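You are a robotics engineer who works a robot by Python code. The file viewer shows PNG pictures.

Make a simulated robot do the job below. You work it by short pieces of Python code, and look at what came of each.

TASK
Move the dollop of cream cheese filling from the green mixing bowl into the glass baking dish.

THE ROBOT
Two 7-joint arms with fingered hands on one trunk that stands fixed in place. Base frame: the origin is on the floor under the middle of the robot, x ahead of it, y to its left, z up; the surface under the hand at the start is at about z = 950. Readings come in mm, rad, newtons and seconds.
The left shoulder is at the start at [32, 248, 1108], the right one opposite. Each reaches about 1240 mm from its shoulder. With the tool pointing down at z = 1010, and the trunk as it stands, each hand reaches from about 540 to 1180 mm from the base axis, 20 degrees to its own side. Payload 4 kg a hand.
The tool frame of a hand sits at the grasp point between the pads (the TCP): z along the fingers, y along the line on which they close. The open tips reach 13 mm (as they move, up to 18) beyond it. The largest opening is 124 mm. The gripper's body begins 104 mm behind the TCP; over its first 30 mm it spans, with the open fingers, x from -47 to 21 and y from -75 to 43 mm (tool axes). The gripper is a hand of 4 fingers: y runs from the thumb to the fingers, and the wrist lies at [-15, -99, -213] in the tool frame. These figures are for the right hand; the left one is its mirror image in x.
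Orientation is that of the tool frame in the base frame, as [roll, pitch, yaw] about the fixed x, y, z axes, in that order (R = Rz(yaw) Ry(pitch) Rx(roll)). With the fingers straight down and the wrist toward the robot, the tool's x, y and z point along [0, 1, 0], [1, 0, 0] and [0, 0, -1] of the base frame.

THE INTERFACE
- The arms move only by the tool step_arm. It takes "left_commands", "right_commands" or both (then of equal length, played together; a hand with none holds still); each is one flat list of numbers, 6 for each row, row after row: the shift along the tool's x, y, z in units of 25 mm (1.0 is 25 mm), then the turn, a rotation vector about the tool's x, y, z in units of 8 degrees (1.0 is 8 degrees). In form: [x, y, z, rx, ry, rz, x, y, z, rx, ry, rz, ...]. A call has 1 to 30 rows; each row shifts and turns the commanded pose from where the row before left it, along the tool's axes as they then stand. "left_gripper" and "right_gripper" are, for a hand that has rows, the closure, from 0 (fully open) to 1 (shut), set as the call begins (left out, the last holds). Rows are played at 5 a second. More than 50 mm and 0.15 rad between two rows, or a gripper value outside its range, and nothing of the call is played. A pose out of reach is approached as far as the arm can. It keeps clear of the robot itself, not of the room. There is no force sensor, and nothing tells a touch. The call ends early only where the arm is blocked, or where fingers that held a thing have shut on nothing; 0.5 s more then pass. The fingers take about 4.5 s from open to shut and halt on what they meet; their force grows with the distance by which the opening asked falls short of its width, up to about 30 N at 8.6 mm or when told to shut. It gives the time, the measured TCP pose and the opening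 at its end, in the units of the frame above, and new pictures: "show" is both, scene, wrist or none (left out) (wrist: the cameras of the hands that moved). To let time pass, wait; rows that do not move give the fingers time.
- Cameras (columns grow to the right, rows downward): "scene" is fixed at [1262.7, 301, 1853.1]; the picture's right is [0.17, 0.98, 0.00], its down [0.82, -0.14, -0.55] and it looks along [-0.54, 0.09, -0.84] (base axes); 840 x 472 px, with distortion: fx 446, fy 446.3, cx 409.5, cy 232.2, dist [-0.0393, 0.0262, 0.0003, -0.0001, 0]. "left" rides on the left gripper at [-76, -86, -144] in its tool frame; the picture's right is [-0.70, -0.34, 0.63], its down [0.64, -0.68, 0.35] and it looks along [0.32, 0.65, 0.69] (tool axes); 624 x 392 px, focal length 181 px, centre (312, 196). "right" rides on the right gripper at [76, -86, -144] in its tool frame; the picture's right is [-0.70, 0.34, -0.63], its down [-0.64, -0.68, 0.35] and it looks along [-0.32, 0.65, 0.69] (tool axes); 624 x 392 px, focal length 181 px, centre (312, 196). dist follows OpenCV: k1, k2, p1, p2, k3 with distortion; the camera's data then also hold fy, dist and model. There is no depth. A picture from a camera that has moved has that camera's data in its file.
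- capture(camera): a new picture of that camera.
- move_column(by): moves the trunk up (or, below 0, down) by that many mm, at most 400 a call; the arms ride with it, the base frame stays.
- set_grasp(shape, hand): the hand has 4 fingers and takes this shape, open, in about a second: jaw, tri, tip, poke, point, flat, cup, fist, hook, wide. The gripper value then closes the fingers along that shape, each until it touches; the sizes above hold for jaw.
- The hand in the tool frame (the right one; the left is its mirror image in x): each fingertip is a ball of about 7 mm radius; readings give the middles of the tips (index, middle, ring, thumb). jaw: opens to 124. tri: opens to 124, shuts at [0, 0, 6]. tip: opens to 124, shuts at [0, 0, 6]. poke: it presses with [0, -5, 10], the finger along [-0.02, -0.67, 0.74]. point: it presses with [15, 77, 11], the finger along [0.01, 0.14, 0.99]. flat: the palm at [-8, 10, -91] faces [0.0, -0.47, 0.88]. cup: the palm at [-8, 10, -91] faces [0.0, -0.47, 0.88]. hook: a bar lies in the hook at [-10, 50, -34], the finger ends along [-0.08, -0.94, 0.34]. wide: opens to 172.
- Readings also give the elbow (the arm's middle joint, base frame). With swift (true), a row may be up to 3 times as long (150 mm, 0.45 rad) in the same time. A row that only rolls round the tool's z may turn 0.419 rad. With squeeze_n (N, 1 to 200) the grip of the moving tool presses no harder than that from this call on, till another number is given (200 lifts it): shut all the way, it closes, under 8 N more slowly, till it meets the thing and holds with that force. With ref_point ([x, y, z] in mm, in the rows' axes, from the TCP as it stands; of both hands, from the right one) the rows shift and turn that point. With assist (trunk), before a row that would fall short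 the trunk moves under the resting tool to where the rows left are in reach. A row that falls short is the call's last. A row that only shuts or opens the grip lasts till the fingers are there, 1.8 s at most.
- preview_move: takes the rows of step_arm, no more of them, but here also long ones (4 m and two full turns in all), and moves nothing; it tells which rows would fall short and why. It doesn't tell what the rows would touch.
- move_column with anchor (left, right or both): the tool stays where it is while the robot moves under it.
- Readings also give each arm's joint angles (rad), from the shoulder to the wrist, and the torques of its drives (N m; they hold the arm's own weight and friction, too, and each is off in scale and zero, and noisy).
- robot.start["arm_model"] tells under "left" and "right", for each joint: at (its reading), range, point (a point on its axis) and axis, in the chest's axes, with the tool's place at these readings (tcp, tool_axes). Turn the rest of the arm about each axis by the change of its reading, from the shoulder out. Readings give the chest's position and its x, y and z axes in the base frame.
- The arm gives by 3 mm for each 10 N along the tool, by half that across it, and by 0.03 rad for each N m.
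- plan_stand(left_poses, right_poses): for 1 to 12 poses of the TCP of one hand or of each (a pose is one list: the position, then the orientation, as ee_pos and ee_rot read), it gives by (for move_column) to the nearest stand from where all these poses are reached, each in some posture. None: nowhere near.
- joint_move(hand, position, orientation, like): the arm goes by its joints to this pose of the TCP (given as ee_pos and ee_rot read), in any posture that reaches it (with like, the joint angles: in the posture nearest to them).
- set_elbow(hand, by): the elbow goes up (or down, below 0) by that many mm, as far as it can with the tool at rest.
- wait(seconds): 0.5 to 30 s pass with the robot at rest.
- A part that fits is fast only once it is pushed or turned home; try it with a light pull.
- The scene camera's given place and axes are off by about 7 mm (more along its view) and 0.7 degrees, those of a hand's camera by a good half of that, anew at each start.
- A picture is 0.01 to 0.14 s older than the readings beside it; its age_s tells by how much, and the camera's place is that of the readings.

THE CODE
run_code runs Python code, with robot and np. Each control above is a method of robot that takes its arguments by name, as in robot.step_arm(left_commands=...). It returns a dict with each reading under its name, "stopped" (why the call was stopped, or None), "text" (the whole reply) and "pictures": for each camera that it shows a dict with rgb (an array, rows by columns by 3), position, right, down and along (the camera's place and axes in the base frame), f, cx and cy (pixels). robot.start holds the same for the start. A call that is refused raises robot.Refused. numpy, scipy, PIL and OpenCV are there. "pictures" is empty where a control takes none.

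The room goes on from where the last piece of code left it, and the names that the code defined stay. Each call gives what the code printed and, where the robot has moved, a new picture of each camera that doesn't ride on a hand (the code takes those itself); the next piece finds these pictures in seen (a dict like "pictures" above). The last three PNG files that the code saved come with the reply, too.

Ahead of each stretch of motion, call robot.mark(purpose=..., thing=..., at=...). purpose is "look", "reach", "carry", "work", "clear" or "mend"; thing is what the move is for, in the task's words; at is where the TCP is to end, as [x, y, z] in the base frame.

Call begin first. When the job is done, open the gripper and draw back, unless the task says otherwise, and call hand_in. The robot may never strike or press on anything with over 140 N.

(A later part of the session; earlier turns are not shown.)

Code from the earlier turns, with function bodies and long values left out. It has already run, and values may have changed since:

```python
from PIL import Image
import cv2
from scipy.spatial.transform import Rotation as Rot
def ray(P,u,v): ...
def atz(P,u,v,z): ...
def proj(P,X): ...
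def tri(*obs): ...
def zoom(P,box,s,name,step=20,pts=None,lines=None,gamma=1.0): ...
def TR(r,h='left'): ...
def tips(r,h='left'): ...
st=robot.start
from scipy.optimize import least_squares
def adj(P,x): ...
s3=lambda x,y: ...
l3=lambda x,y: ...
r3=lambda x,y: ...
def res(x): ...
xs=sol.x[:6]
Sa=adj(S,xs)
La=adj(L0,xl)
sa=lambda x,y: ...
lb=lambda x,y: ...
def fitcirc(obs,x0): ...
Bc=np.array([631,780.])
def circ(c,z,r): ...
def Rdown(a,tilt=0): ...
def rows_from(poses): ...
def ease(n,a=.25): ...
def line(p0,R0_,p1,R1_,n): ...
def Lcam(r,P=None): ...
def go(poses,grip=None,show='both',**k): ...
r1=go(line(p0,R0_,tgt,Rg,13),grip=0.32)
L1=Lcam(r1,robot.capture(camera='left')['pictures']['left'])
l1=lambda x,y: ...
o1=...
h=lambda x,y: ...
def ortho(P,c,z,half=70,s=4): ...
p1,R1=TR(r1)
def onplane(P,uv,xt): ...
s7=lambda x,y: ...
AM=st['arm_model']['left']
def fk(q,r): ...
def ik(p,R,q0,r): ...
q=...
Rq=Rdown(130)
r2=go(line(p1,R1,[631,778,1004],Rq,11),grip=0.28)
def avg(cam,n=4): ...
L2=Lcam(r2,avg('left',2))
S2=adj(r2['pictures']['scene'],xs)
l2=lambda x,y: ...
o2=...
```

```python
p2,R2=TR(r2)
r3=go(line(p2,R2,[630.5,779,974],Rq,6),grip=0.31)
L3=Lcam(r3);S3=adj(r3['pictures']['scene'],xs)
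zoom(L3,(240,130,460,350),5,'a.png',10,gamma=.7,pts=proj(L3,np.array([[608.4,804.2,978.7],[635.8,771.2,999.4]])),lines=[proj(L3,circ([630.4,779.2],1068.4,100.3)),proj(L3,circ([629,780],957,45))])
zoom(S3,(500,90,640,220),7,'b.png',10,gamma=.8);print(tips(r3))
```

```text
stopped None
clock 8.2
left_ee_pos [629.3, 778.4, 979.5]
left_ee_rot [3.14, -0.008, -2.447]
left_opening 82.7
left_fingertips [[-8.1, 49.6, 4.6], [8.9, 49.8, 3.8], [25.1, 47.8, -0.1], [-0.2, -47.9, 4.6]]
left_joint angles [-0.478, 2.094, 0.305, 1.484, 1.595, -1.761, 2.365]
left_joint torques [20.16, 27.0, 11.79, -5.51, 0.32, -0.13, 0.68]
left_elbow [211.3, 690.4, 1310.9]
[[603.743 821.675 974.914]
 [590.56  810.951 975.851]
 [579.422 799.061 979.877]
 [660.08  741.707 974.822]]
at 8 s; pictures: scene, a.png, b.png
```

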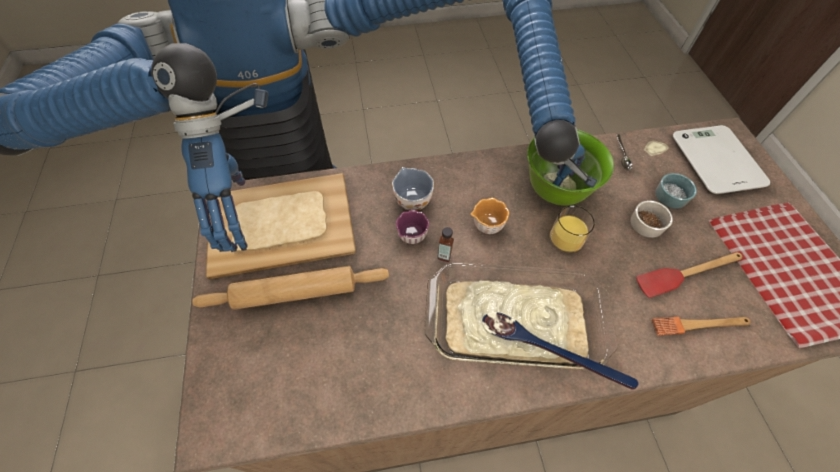

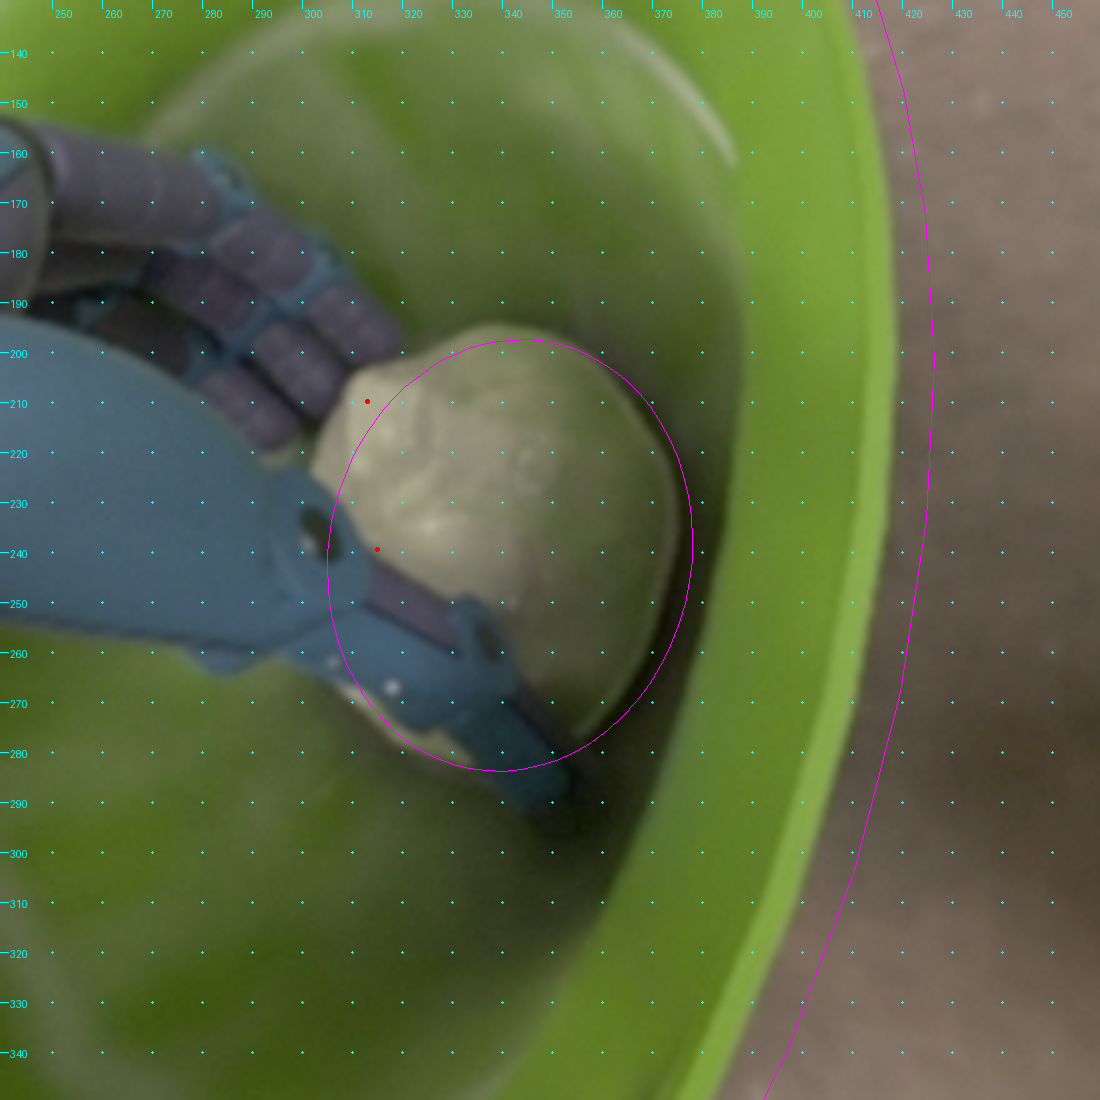

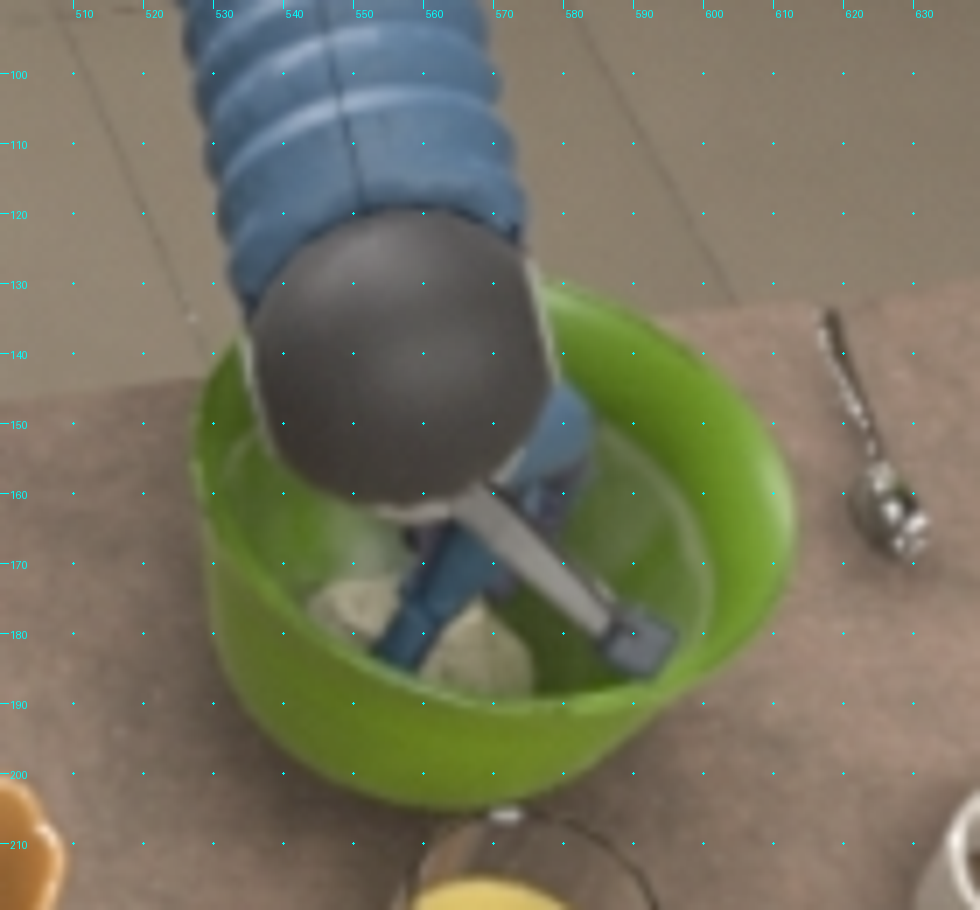

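```python
p3,R3=TR(r3)
r4=go([(p3,R3),(p3,R3)],grip=1.0,squeeze_n=12)
L4=Lcam(r4);S4=adj(r4['pictures']['scene'],xs)
zoom(L4,(240,130,460,350),5,'a.png',10,gamma=.7,pts=proj(L4,np.array([[608.4,804.2,978.7],[635.8,771.2,999.4]])),lines=[proj(L4,circ([630.4,779.2],1068.4,100.3)),proj(L4,circ([629,780],957,45))])
zoom(S4,(500,90,640,220),7,'b.png',10,gamma=.8);print(tips(r4))
```

```text
stopped None
clock 12.8
left_ee_pos [628.5, 777.0, 975.4]
left_ee_rot [3.14, -0.008, -2.448]
left_opening 26.4
left_fingertips [[-7.2, 2.1, 3.8], [7.7, 3.0, 5.8], [26.2, 1.0, -0.4], [0.7, -36.6, 6.8]]
left_joint angles [-0.476, 2.091, 0.304, 1.491, 1.593, -1.758, 2.368]
left_joint torques [25.62, 29.63, 14.78, -7.4, -0.54, -0.46, 0.73]
left_elbow [209.2, 696.0, 1312.0]
[[632.667 783.203 971.546]
 [620.62  774.362 969.667]
 [607.718 761.021 976.011]
 [651.311 748.382 968.548]]
at 13 s; pictures: scene, a.png, b.png
```

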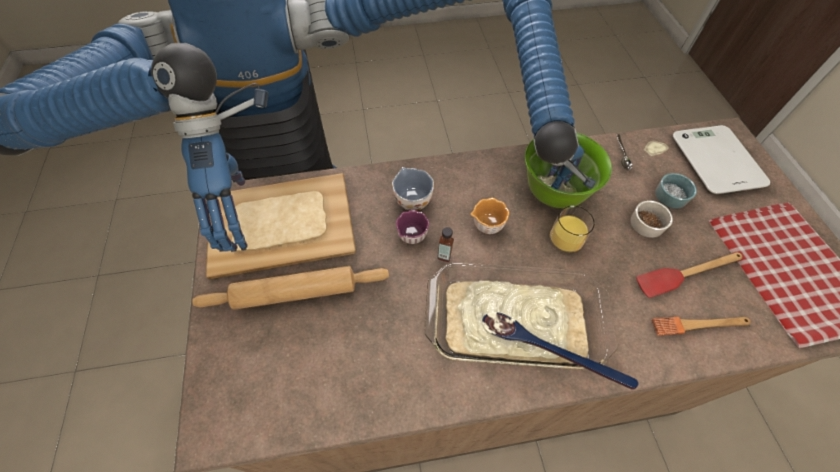

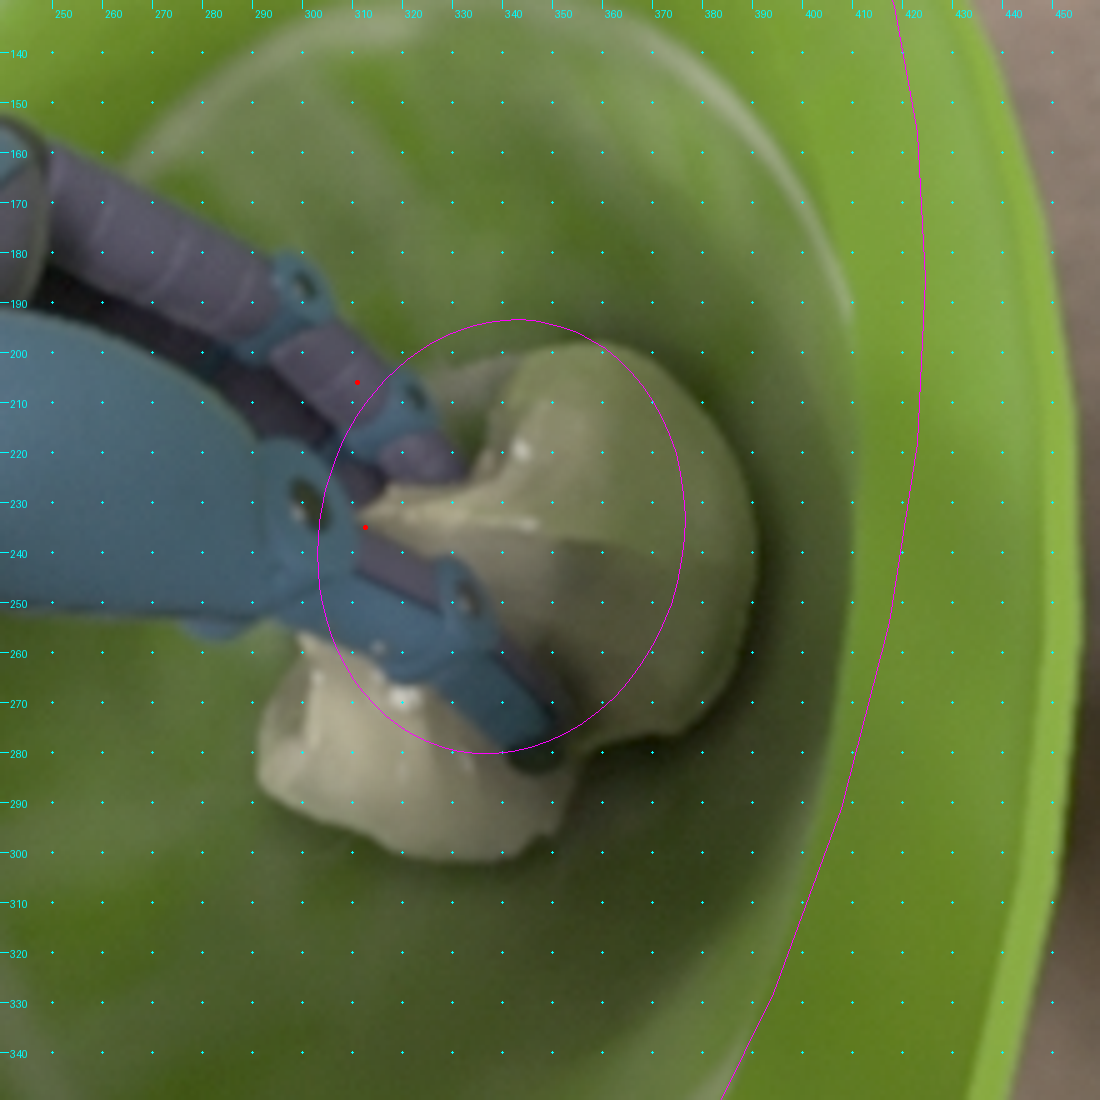

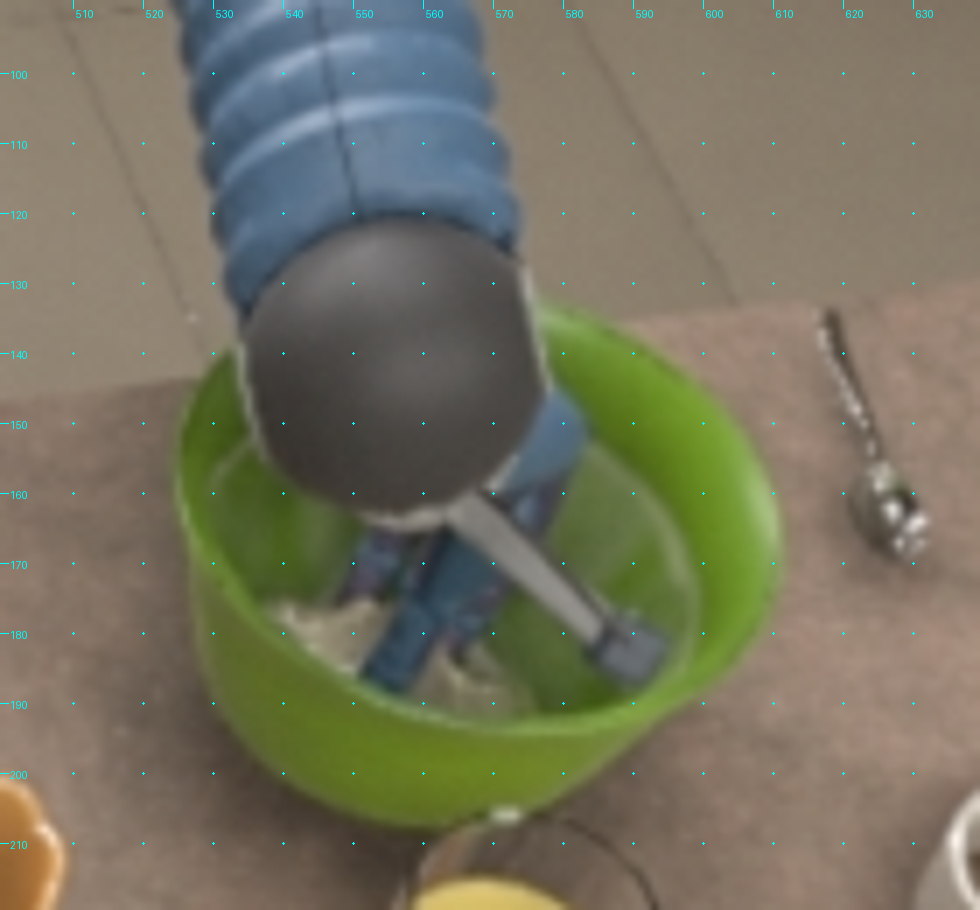

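```python
c5=robot.capture(camera='left');print(c5.keys())
L5=Lcam(r4,c5['pictures']['left'])
zoom(L5,(240,130,460,350),5,'a.png',10,gamma=.7,pts=proj(L5,tips(r4)))
print(robot.preview_move(left_commands=[0,0,0,0,0,0])['text'])
S5=adj(avg('scene',2),xs)
s7b=lambda x,y:(500+x/7-.5,90+y/7-.5)
Q=np.array([atz(S5,*s7b(*p),1068.4)[:2] for p in [(175,470),(200,380),(600,328),(700,390),(782,530),(745,650),(650,718),(520,738),(380,708),(250,625)]])
print(least_squares(lambda c:np.linalg.norm(Q-c,axis=1)-100.3,[630,780]).x)
```

```text
dict_keys(['stopped', 'text', 'taken', 'pictures'])
every row is in reach
left fingertips at the last pose, as now bent (base frame): [[633.0, 783.0, 970.0], [620.0, 775.0, 969.0], [608.0, 761.0, 974.0], [653.0, 749.0, 967.0]]
[636.618 771.45 ]
at 13 s; pictures: scene, a.png
```

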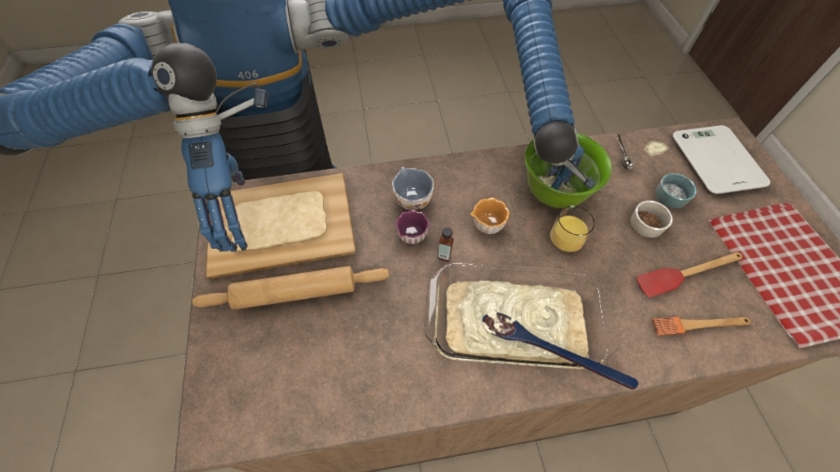

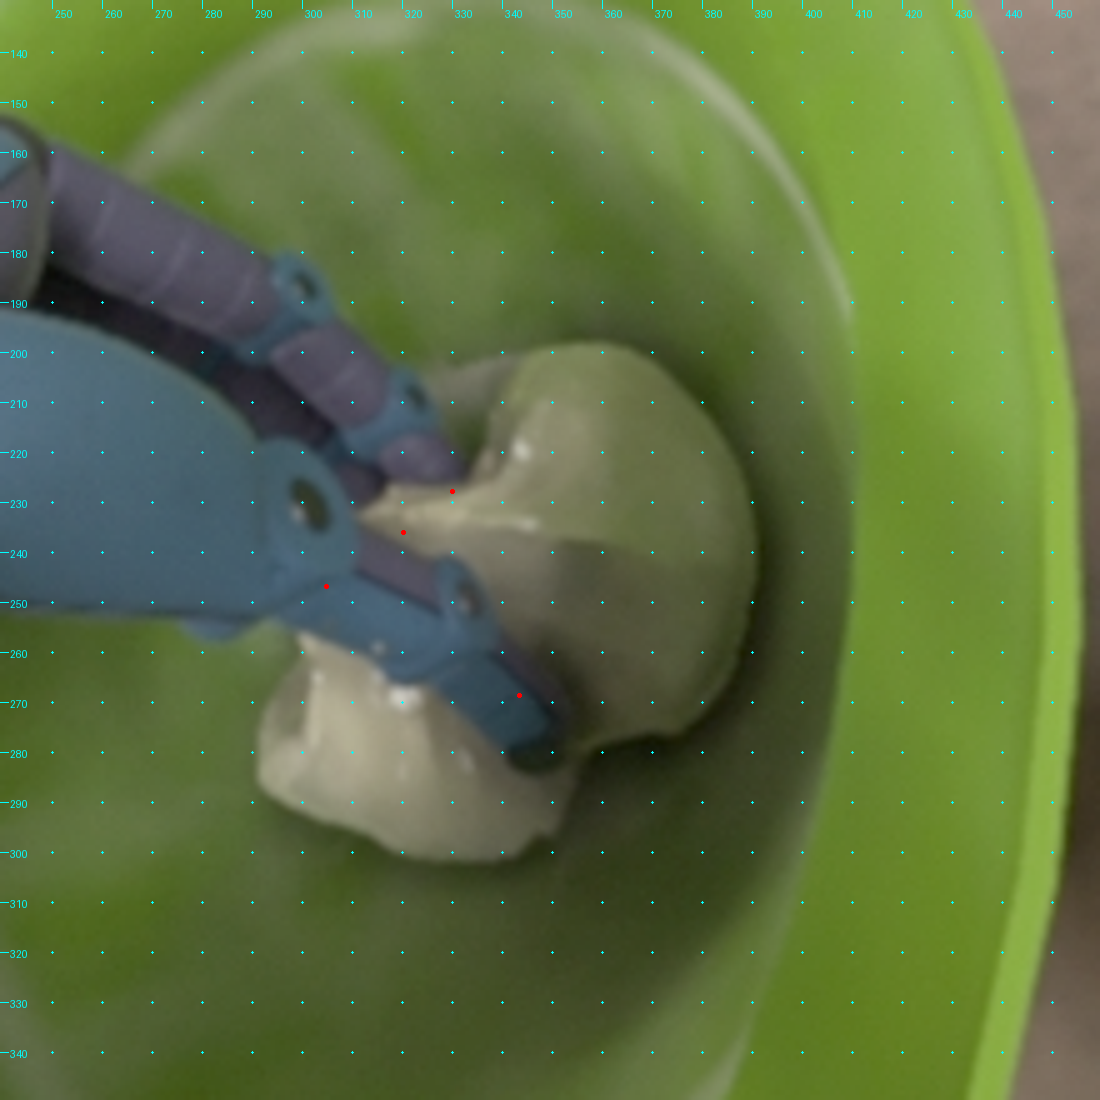

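```python
p4,R4=TR(r4)
robot.mark(purpose='carry',thing='dollop of cream cheese filling',at=[945,645,1000])
r5=go(line(p4,R4,[629,779,1120],Rdown(130),11))
L5=Lcam(r5);S5=adj(r5['pictures']['scene'],xs)
zoom(L5,(240,130,460,350),5,'a.png',10,gamma=.7,pts=proj(L5,tips(r5)))
zoom(S5,(500,90,640,220),7,'b.png',10,gamma=.8,pts=proj(S5,tips(r5)));print(tips(r5))
```

```text
stopped None
clock 15.3
left_ee_pos [627.6, 780.2, 1118.9]
left_ee_rot [3.141, 0.003, -2.439]
left_opening 13.3
left_fingertips [[-8.1, -1.1, 5.0], [10.3, 0.3, 5.4], [26.2, 1.0, -0.4], [-0.3, -27.8, 7.3]]
left_joint angles [-0.305, 2.238, 0.192, 1.4, 1.719, -1.819, 2.232]
left_joint torques [27.25, 33.42, 14.96, -10.97, -1.2, -0.75, 0.8]
left_elbow [193.3, 649.2, 1393.6]
[[ 634.502  784.607 1113.924]
 [ 619.556  773.786 1113.469]
 [ 606.958  764.032 1119.222]
 [ 645.807  759.195 1111.584]]
at 15 s; pictures: scene, a.png, b.png
```

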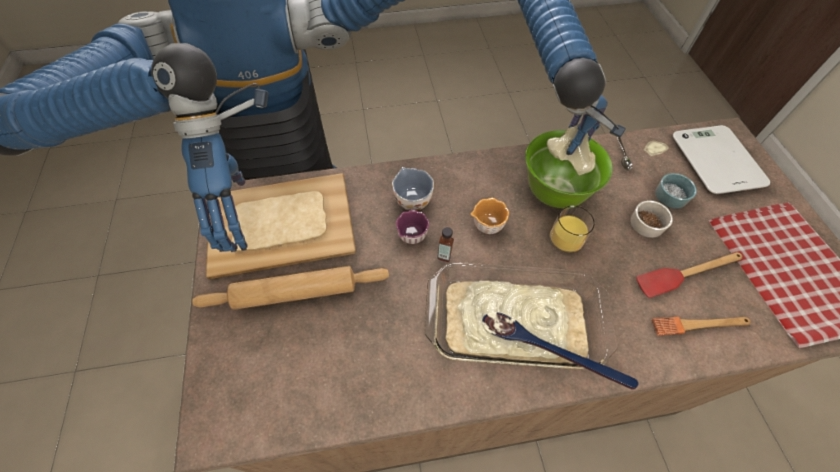

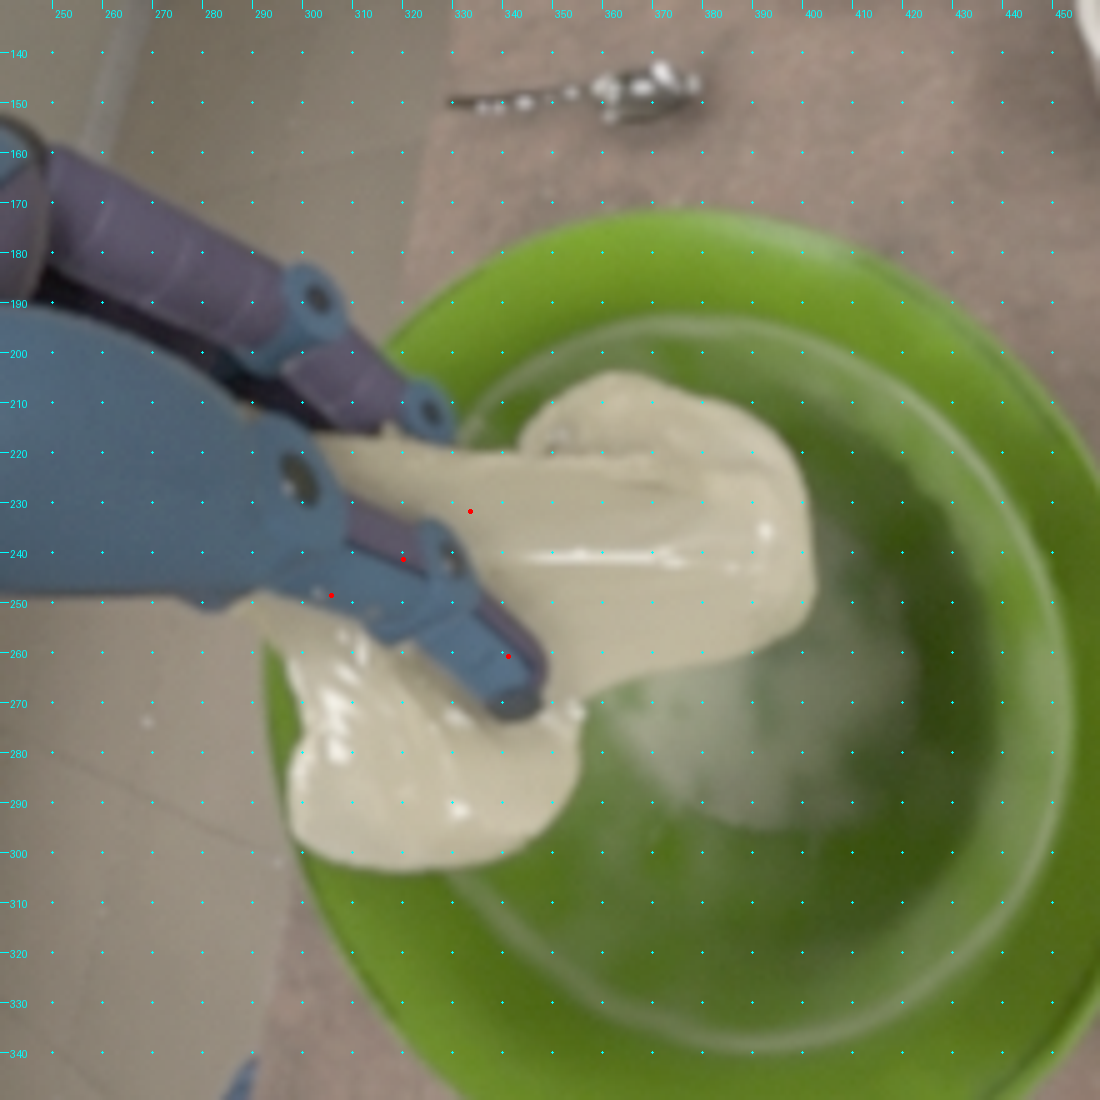

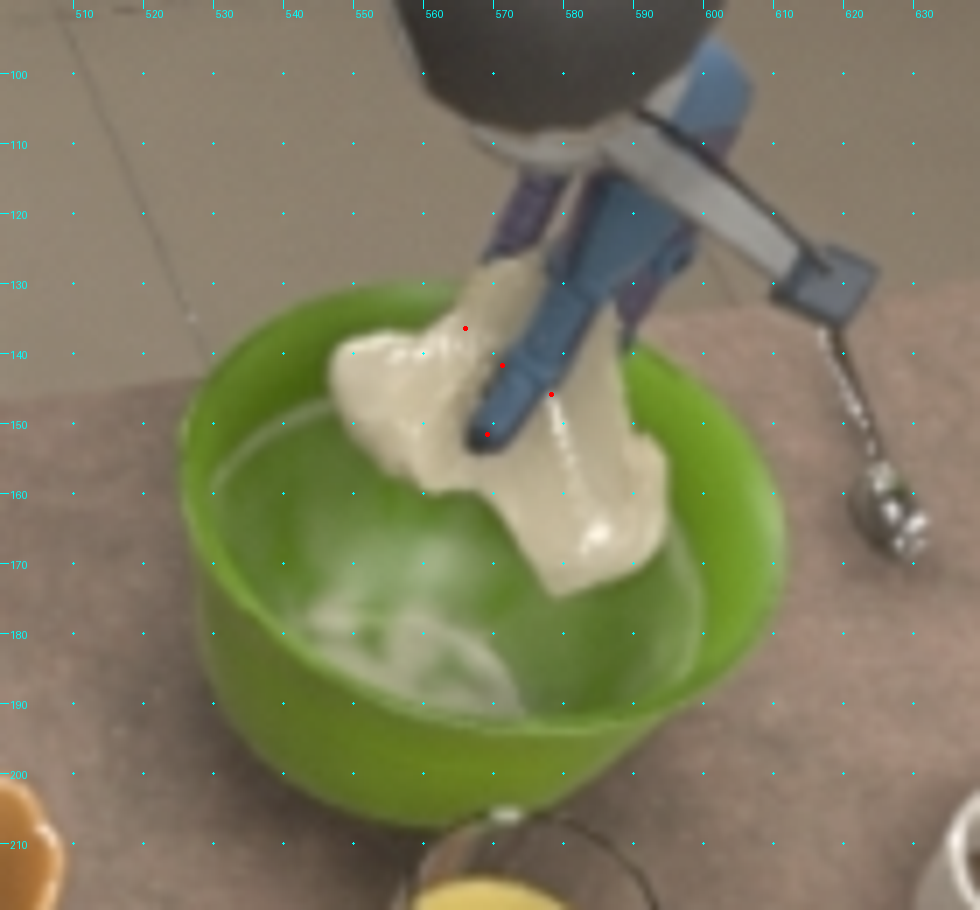

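```python
p5,R5=TR(r5)
for n,a,b in [('lobeA corner',(560,595),(812,610)),('lobeA hl',(597,535),(765,530)),('lobeA far',(655,440),(560,400)),('lobeB',(340,355),(297,810)),('notch',(475,492),(590,695)),('hlB',(410,352),(337,720))]:
    X,e=tri((S5,*s7b(*a)),(L5,*l2(*b)));print(n,X,R5.T@(X-p5),e)
L6=Lcam(r5,robot.capture(camera='left')['pictures']['left'])
zoom(L6,(240,130,460,350),5,'a.png',10,gamma=.7,pts=proj(L5,tips(r5)))
print(robot.preview_move(left_commands=rows_from([(p5,R5),(np.array([760,690,1135.]),Rdown(125)),(np.array([930,640,1070.]),Rdown(130)),(np.array([930,640,1000.]),Rdown(140))]))['text'])
```

```text
lobeA corner [ 688.269  777.851 1078.677] [-44.662 -41.021  40.333] [np.float64(0.3), np.float64(0.3)]
lobeA hl [ 684.268  786.925 1099.822] [-47.536 -31.498  19.202] [np.float64(1.9), np.float64(1.9)]
lobeA far [ 654.628  809.155 1113.598] [-39.322   4.629   5.423] [np.float64(3.7), np.float64(3.7)]
lobeB [ 605.891  722.672 1114.585] [ 53.755 -29.878   4.137] [np.float64(1.1), np.float64(1.1)]
notch [ 655.781  755.535 1096.634] [ -5.502 -37.047  22.261] [np.float64(0.6), np.float64(0.6)]
hlB [ 615.473  741.52  1120.681] [ 34.245 -21.682  -1.896] [np.float64(0.2), np.float64(0.2)]
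left hand would fall short: row 2, 3 (row 2: joint 1, 2, 6 at its end (1 is at the shoulder); short by 43.0 mm and 0.017 rad; no clear posture reaches the last pose from here; it does with the tool turned by [0.401, -0.332, 0.0] rad about the base axes; with assist the robot looks for a place from which the rows are in reach)
left fingertips at the last pose, as now bent (base frame): [[937.0, 644.0, 996.0], [925.0, 631.0, 995.0], [914.0, 619.0, 1001.0], [953.0, 620.0, 994.0]]
at 15 s; pictures: scene, a.png
```

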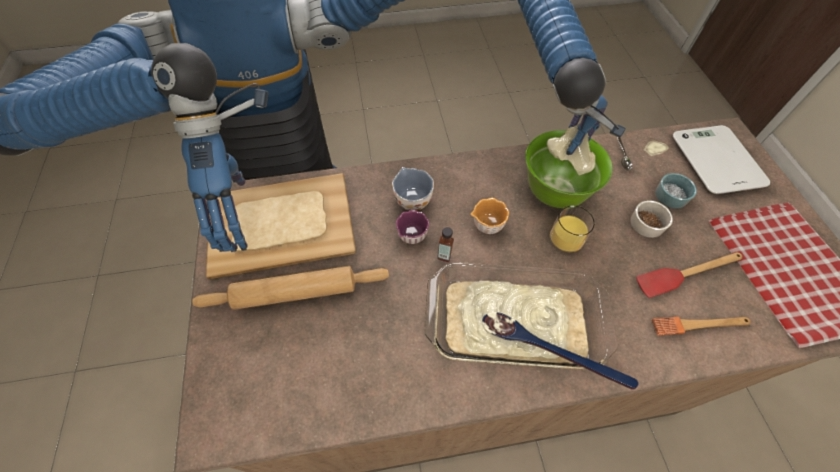

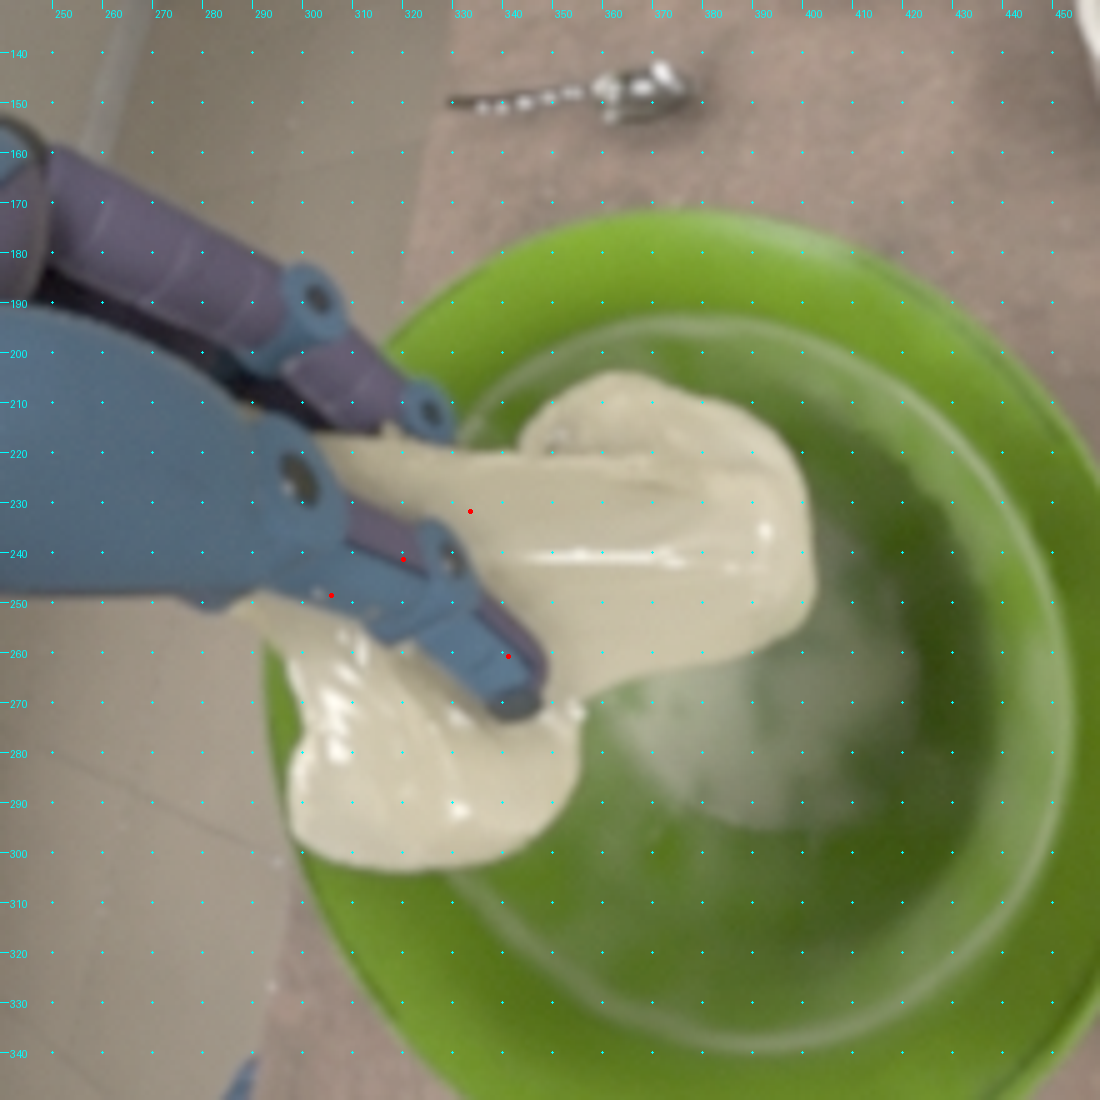

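```python
from scipy.interpolate import CubicSpline
def curve(pts,Ra_,Rb_,n):
    pts=np.array(pts,float);d=np.r_[0,np.cumsum(np.linalg.norm(np.diff(pts,axis=0),axis=1))];cs=CubicSpline(d/d[-1],pts,bc_type='natural')
    rv=Rot.from_matrix(Ra_.T@Rb_).as_rotvec()
    return [(cs(s),Ra_@Rot.from_rotvec(rv*(1-(1-s)**1.5 if s<1 else 1)).as_matrix()) for s in ease(n,.3)]
for a in (85,78,70):
    path=curve([p5,[690,730,1140],[780,672,1135],[900,650,1092],[956,650,1045]],R5,Rdown(a),17)
    print(a,robot.preview_move(left_commands=rows_from(path+[(np.array([956,650,998.]),Rdown(a)),(np.array([930,630,1110.]),Rdown(a))]))['text'])
print(np.array([q for q,_ in path]).round(0))
Rp=Rdown(78);box=np.array([[-55,-45,25],[55,-45,25],[55,12,25],[-55,12,25],[-55,-45,25]])@Rp.T+[956,650,1000]
zoom(S5,(410,230,660,400),5,'a.png',0,lines=[proj(S5,box)])
```

```text
85 every row is in reach
left fingertips at the last pose, as now bent (base frame): [[939.0, 627.0, 1106.0], [921.0, 629.0, 1105.0], [905.0, 632.0, 1111.0], [928.0, 600.0, 1104.0]]
78 every row is in reach
left fingertips at the last pose, as now bent (base frame): [[938.0, 626.0, 1106.0], [921.0, 631.0, 1105.0], [905.0, 635.0, 1111.0], [925.0, 601.0, 1104.0]]
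70 every row is in reach
left fingertips at the last pose, as now bent (base frame): [[938.0, 625.0, 1106.0], [921.0, 632.0, 1105.0], [907.0, 638.0, 1111.0], [921.0, 602.0, 1104.0]]
[[ 628.  780. 1119.]
 [ 630.  778. 1120.]
 [ 637.  772. 1123.]
 [ 649.  763. 1128.]
 [ 666.  749. 1134.]
 [ 688.  731. 1140.]
 [ 715.  711. 1142.]
 [ 742.  692. 1141.]
 [ 771.  676. 1137.]
 [ 801.  664. 1131.]
 [ 833.  657. 1122.]
 [ 864.  652. 1111.]
 [ 893.  650. 1096.]
 [ 917.  650. 1080.]
 [ 935.  650. 1065.]
 [ 947.  650. 1054.]
 [ 954.  650. 1047.]
 [ 956.  650. 1045.]]
at 15 s; pictures: scene, a.png
```

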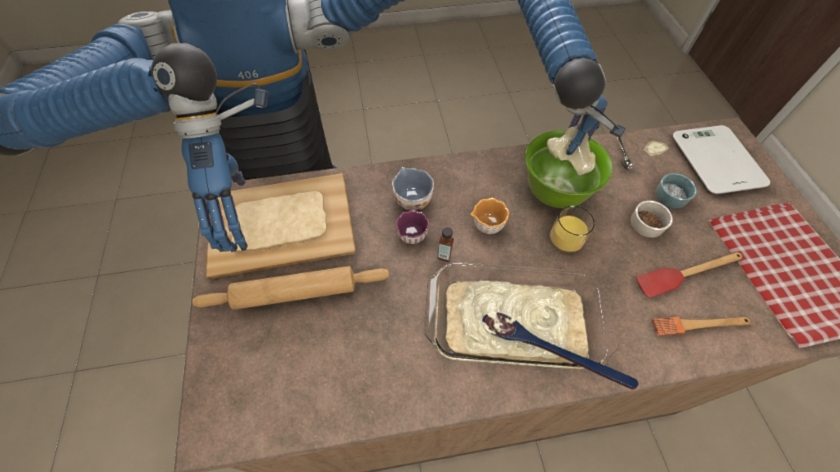

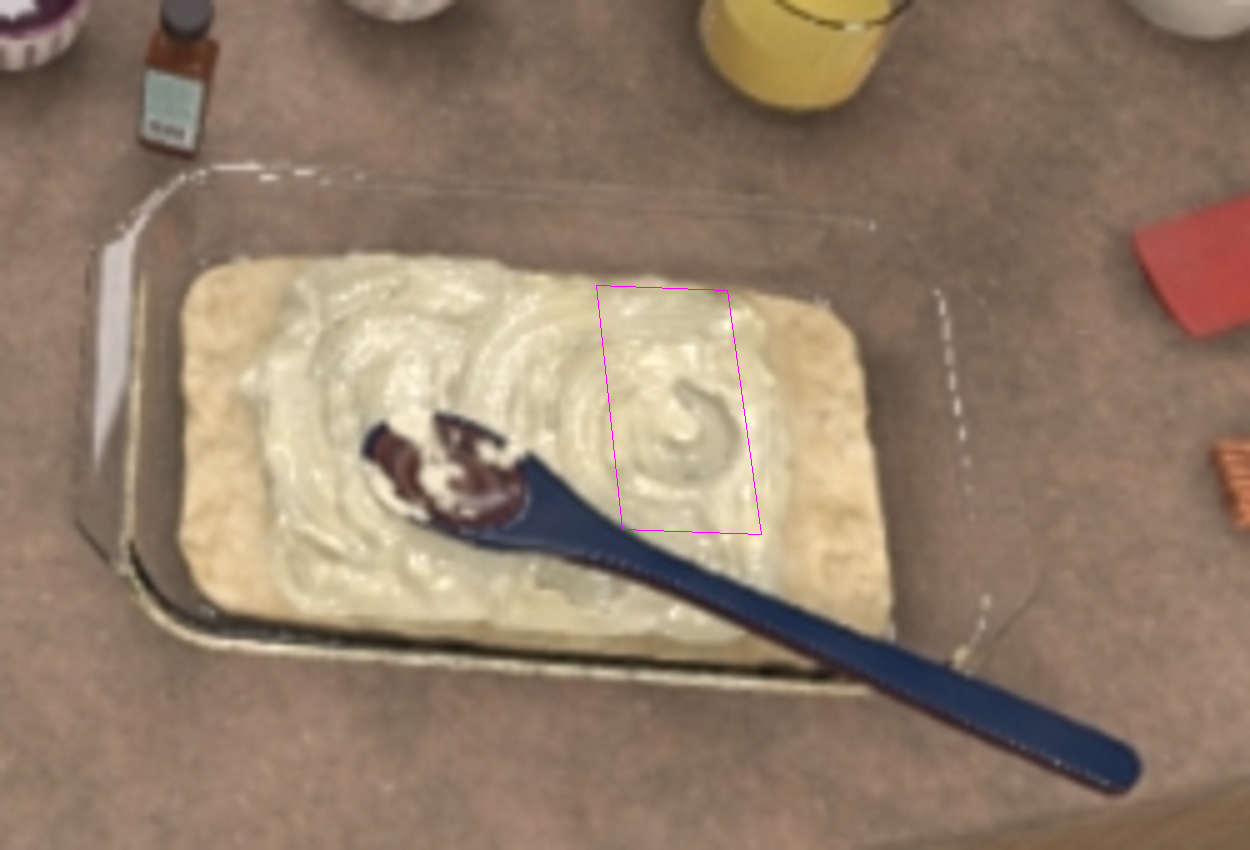

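```python
Rp=Rdown(85)
path=curve([p5,[685,733,1143],[780,672,1137],[900,654,1092],[952,656,1045]],R5,Rp,17)
t=robot.preview_move(left_commands=rows_from(path+[(np.array([952,656,998.]),Rp)]))['text'];print(t)
assert t.startswith('every row')
robot.mark(purpose='carry',thing='dollop of cream cheese filling',at=[952,656,1000])
r6=go(path)
L6=Lcam(r6);S6=adj(r6['pictures']['scene'],xs)
zoom(L6,(200,90,500,390),3.5,'a.png',20,gamma=.9,pts=proj(L6,tips(r6)))
zoom(S6,(430,210,660,400),5,'b.png',20,pts=proj(S6,tips(r6)));print(tips(r6))
```

```text
every row is in reach
left fingertips at the last pose, as now bent (base frame): [[961.0, 652.0, 994.0], [943.0, 655.0, 993.0], [927.0, 657.0, 999.0], [951.0, 626.0, 992.0]]
stopped None
clock 19.2
left_ee_pos [953.3, 654.7, 1044.1]
left_ee_rot [-3.136, 0.005, 3.058]
left_opening 12.5
left_fingertips [[-8.0, -1.6, 5.2], [9.4, -0.3, 5.4], [26.2, 1.0, -0.4], [0.9, -25.7, 8.1]]
left_joint angles [-0.995, 2.548, 0.724, 0.773, 1.595, -1.436, 1.546]
left_joint torques [48.92, 10.92, 11.07, -11.01, -1.3, -0.12, 0.87]
left_elbow [439.7, 518.6, 1284.9]
[[ 961.162  652.407 1038.949]
 [ 943.932  655.154 1038.655]
 [ 927.274  657.886 1044.363]
 [ 950.293  629.117 1036.139]]
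at 19 s; pictures: scene, a.png, b.png
```

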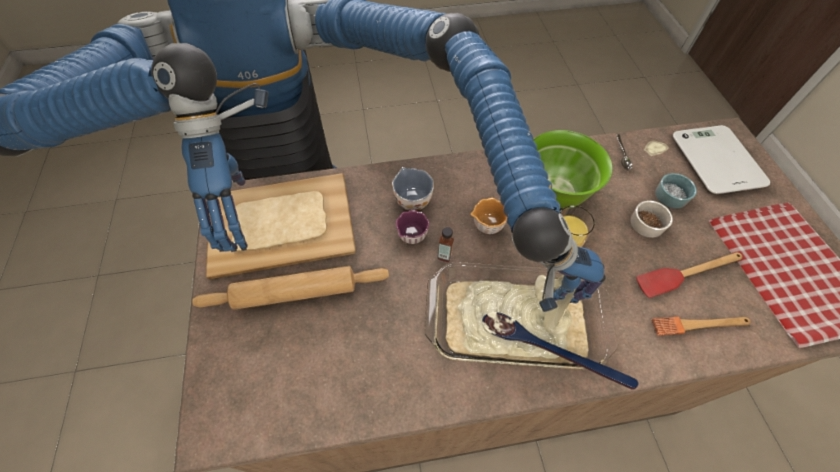

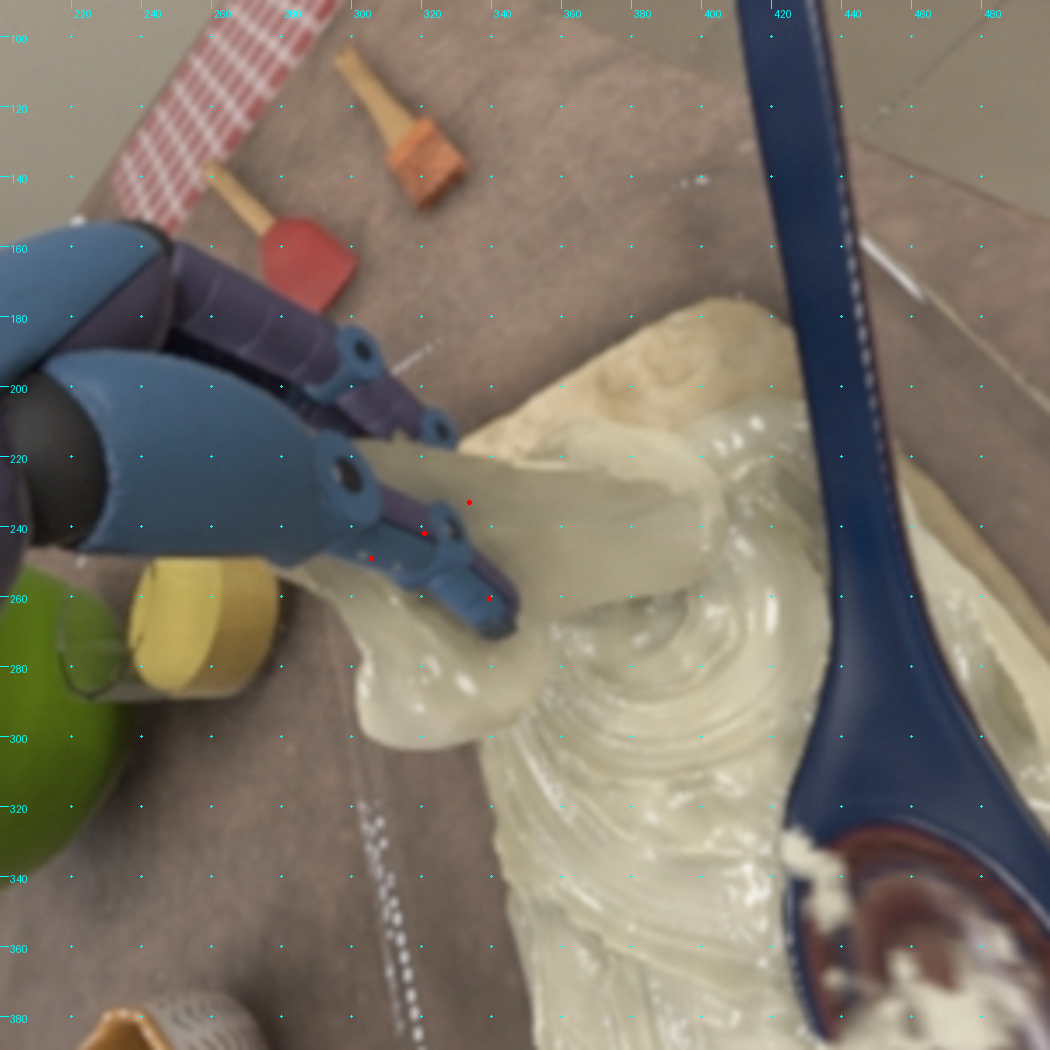

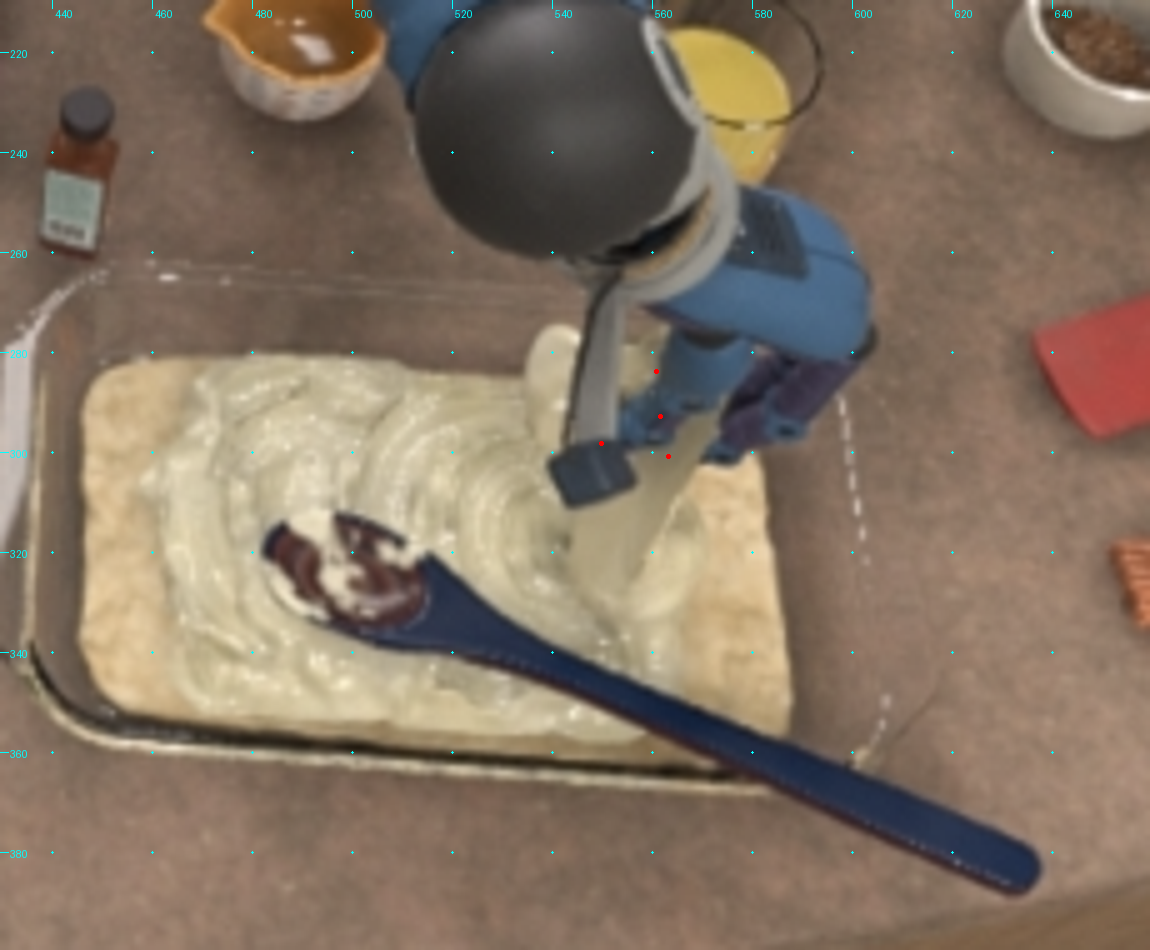

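```python
p6,R6=TR(r6)
r7=go(line(p6,R6,[955,655,1002],Rp,7),show='wrist')
zoom(Lcam(r7),(200,90,500,390),3,'a.png',0,gamma=.9)
p7,R7=TR(r7)
robot.mark(purpose='clear',thing='dollop of cream cheese filling',at=[955,650,1002])
r8=go(line(p7,R7,p7+[0,-5,0],R7,11),grip=0.35)
L8=Lcam(r8);S8=adj(r8['pictures']['scene'],xs)
zoom(L8,(200,90,500,390),3,'b.png',0,gamma=.9,pts=proj(L8,tips(r8)))
zoom(S8,(430,210,660,400),5,'c.png',20,pts=proj(S8,tips(r8)));print(tips(r8))
```

```text
stopped None
clock 21.0
left_ee_pos [954.8, 654.8, 1006.2]
left_ee_rot [-3.141, -0.003, 3.047]
left_opening 13.4
left_fingertips [[-8.5, -3.4, 4.6], [9.4, -0.3, 5.4], [26.2, 1.0, -0.4], [2.0, -27.1, 7.8]]
left_joint angles [-1.033, 2.543, 0.719, 0.791, 1.588, -1.4, 1.571]
left_joint torques [42.72, 9.19, 9.52, -9.03, -0.71, 0.02, 0.74]
left_elbow [447.1, 518.3, 1270.3]
stopped None
clock 23.9
left_ee_pos [955.8, 649.6, 1004.0]
left_ee_rot [3.139, -0.003, 3.051]
left_opening 81.5
left_fingertips [[-7.7, 47.6, 5.6], [8.5, 47.6, 3.9], [26.5, 48.5, -0.4], [-0.5, -48.7, 4.5]]
left_joint angles [-1.03, 2.545, 0.717, 0.803, 1.585, -1.403, 1.583]
left_joint torques [47.34, 10.71, 10.94, -11.2, -1.21, -0.19, 0.75]
left_elbow [445.5, 522.5, 1269.6]
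[[ 967.76   696.324  998.5  ]
 [ 951.631  697.785 1000.249]
 [ 933.798  700.297 1004.605]
 [ 951.879  601.068  999.372]]
at 24 s; pictures: scene, a.png, b.png, c.png
```

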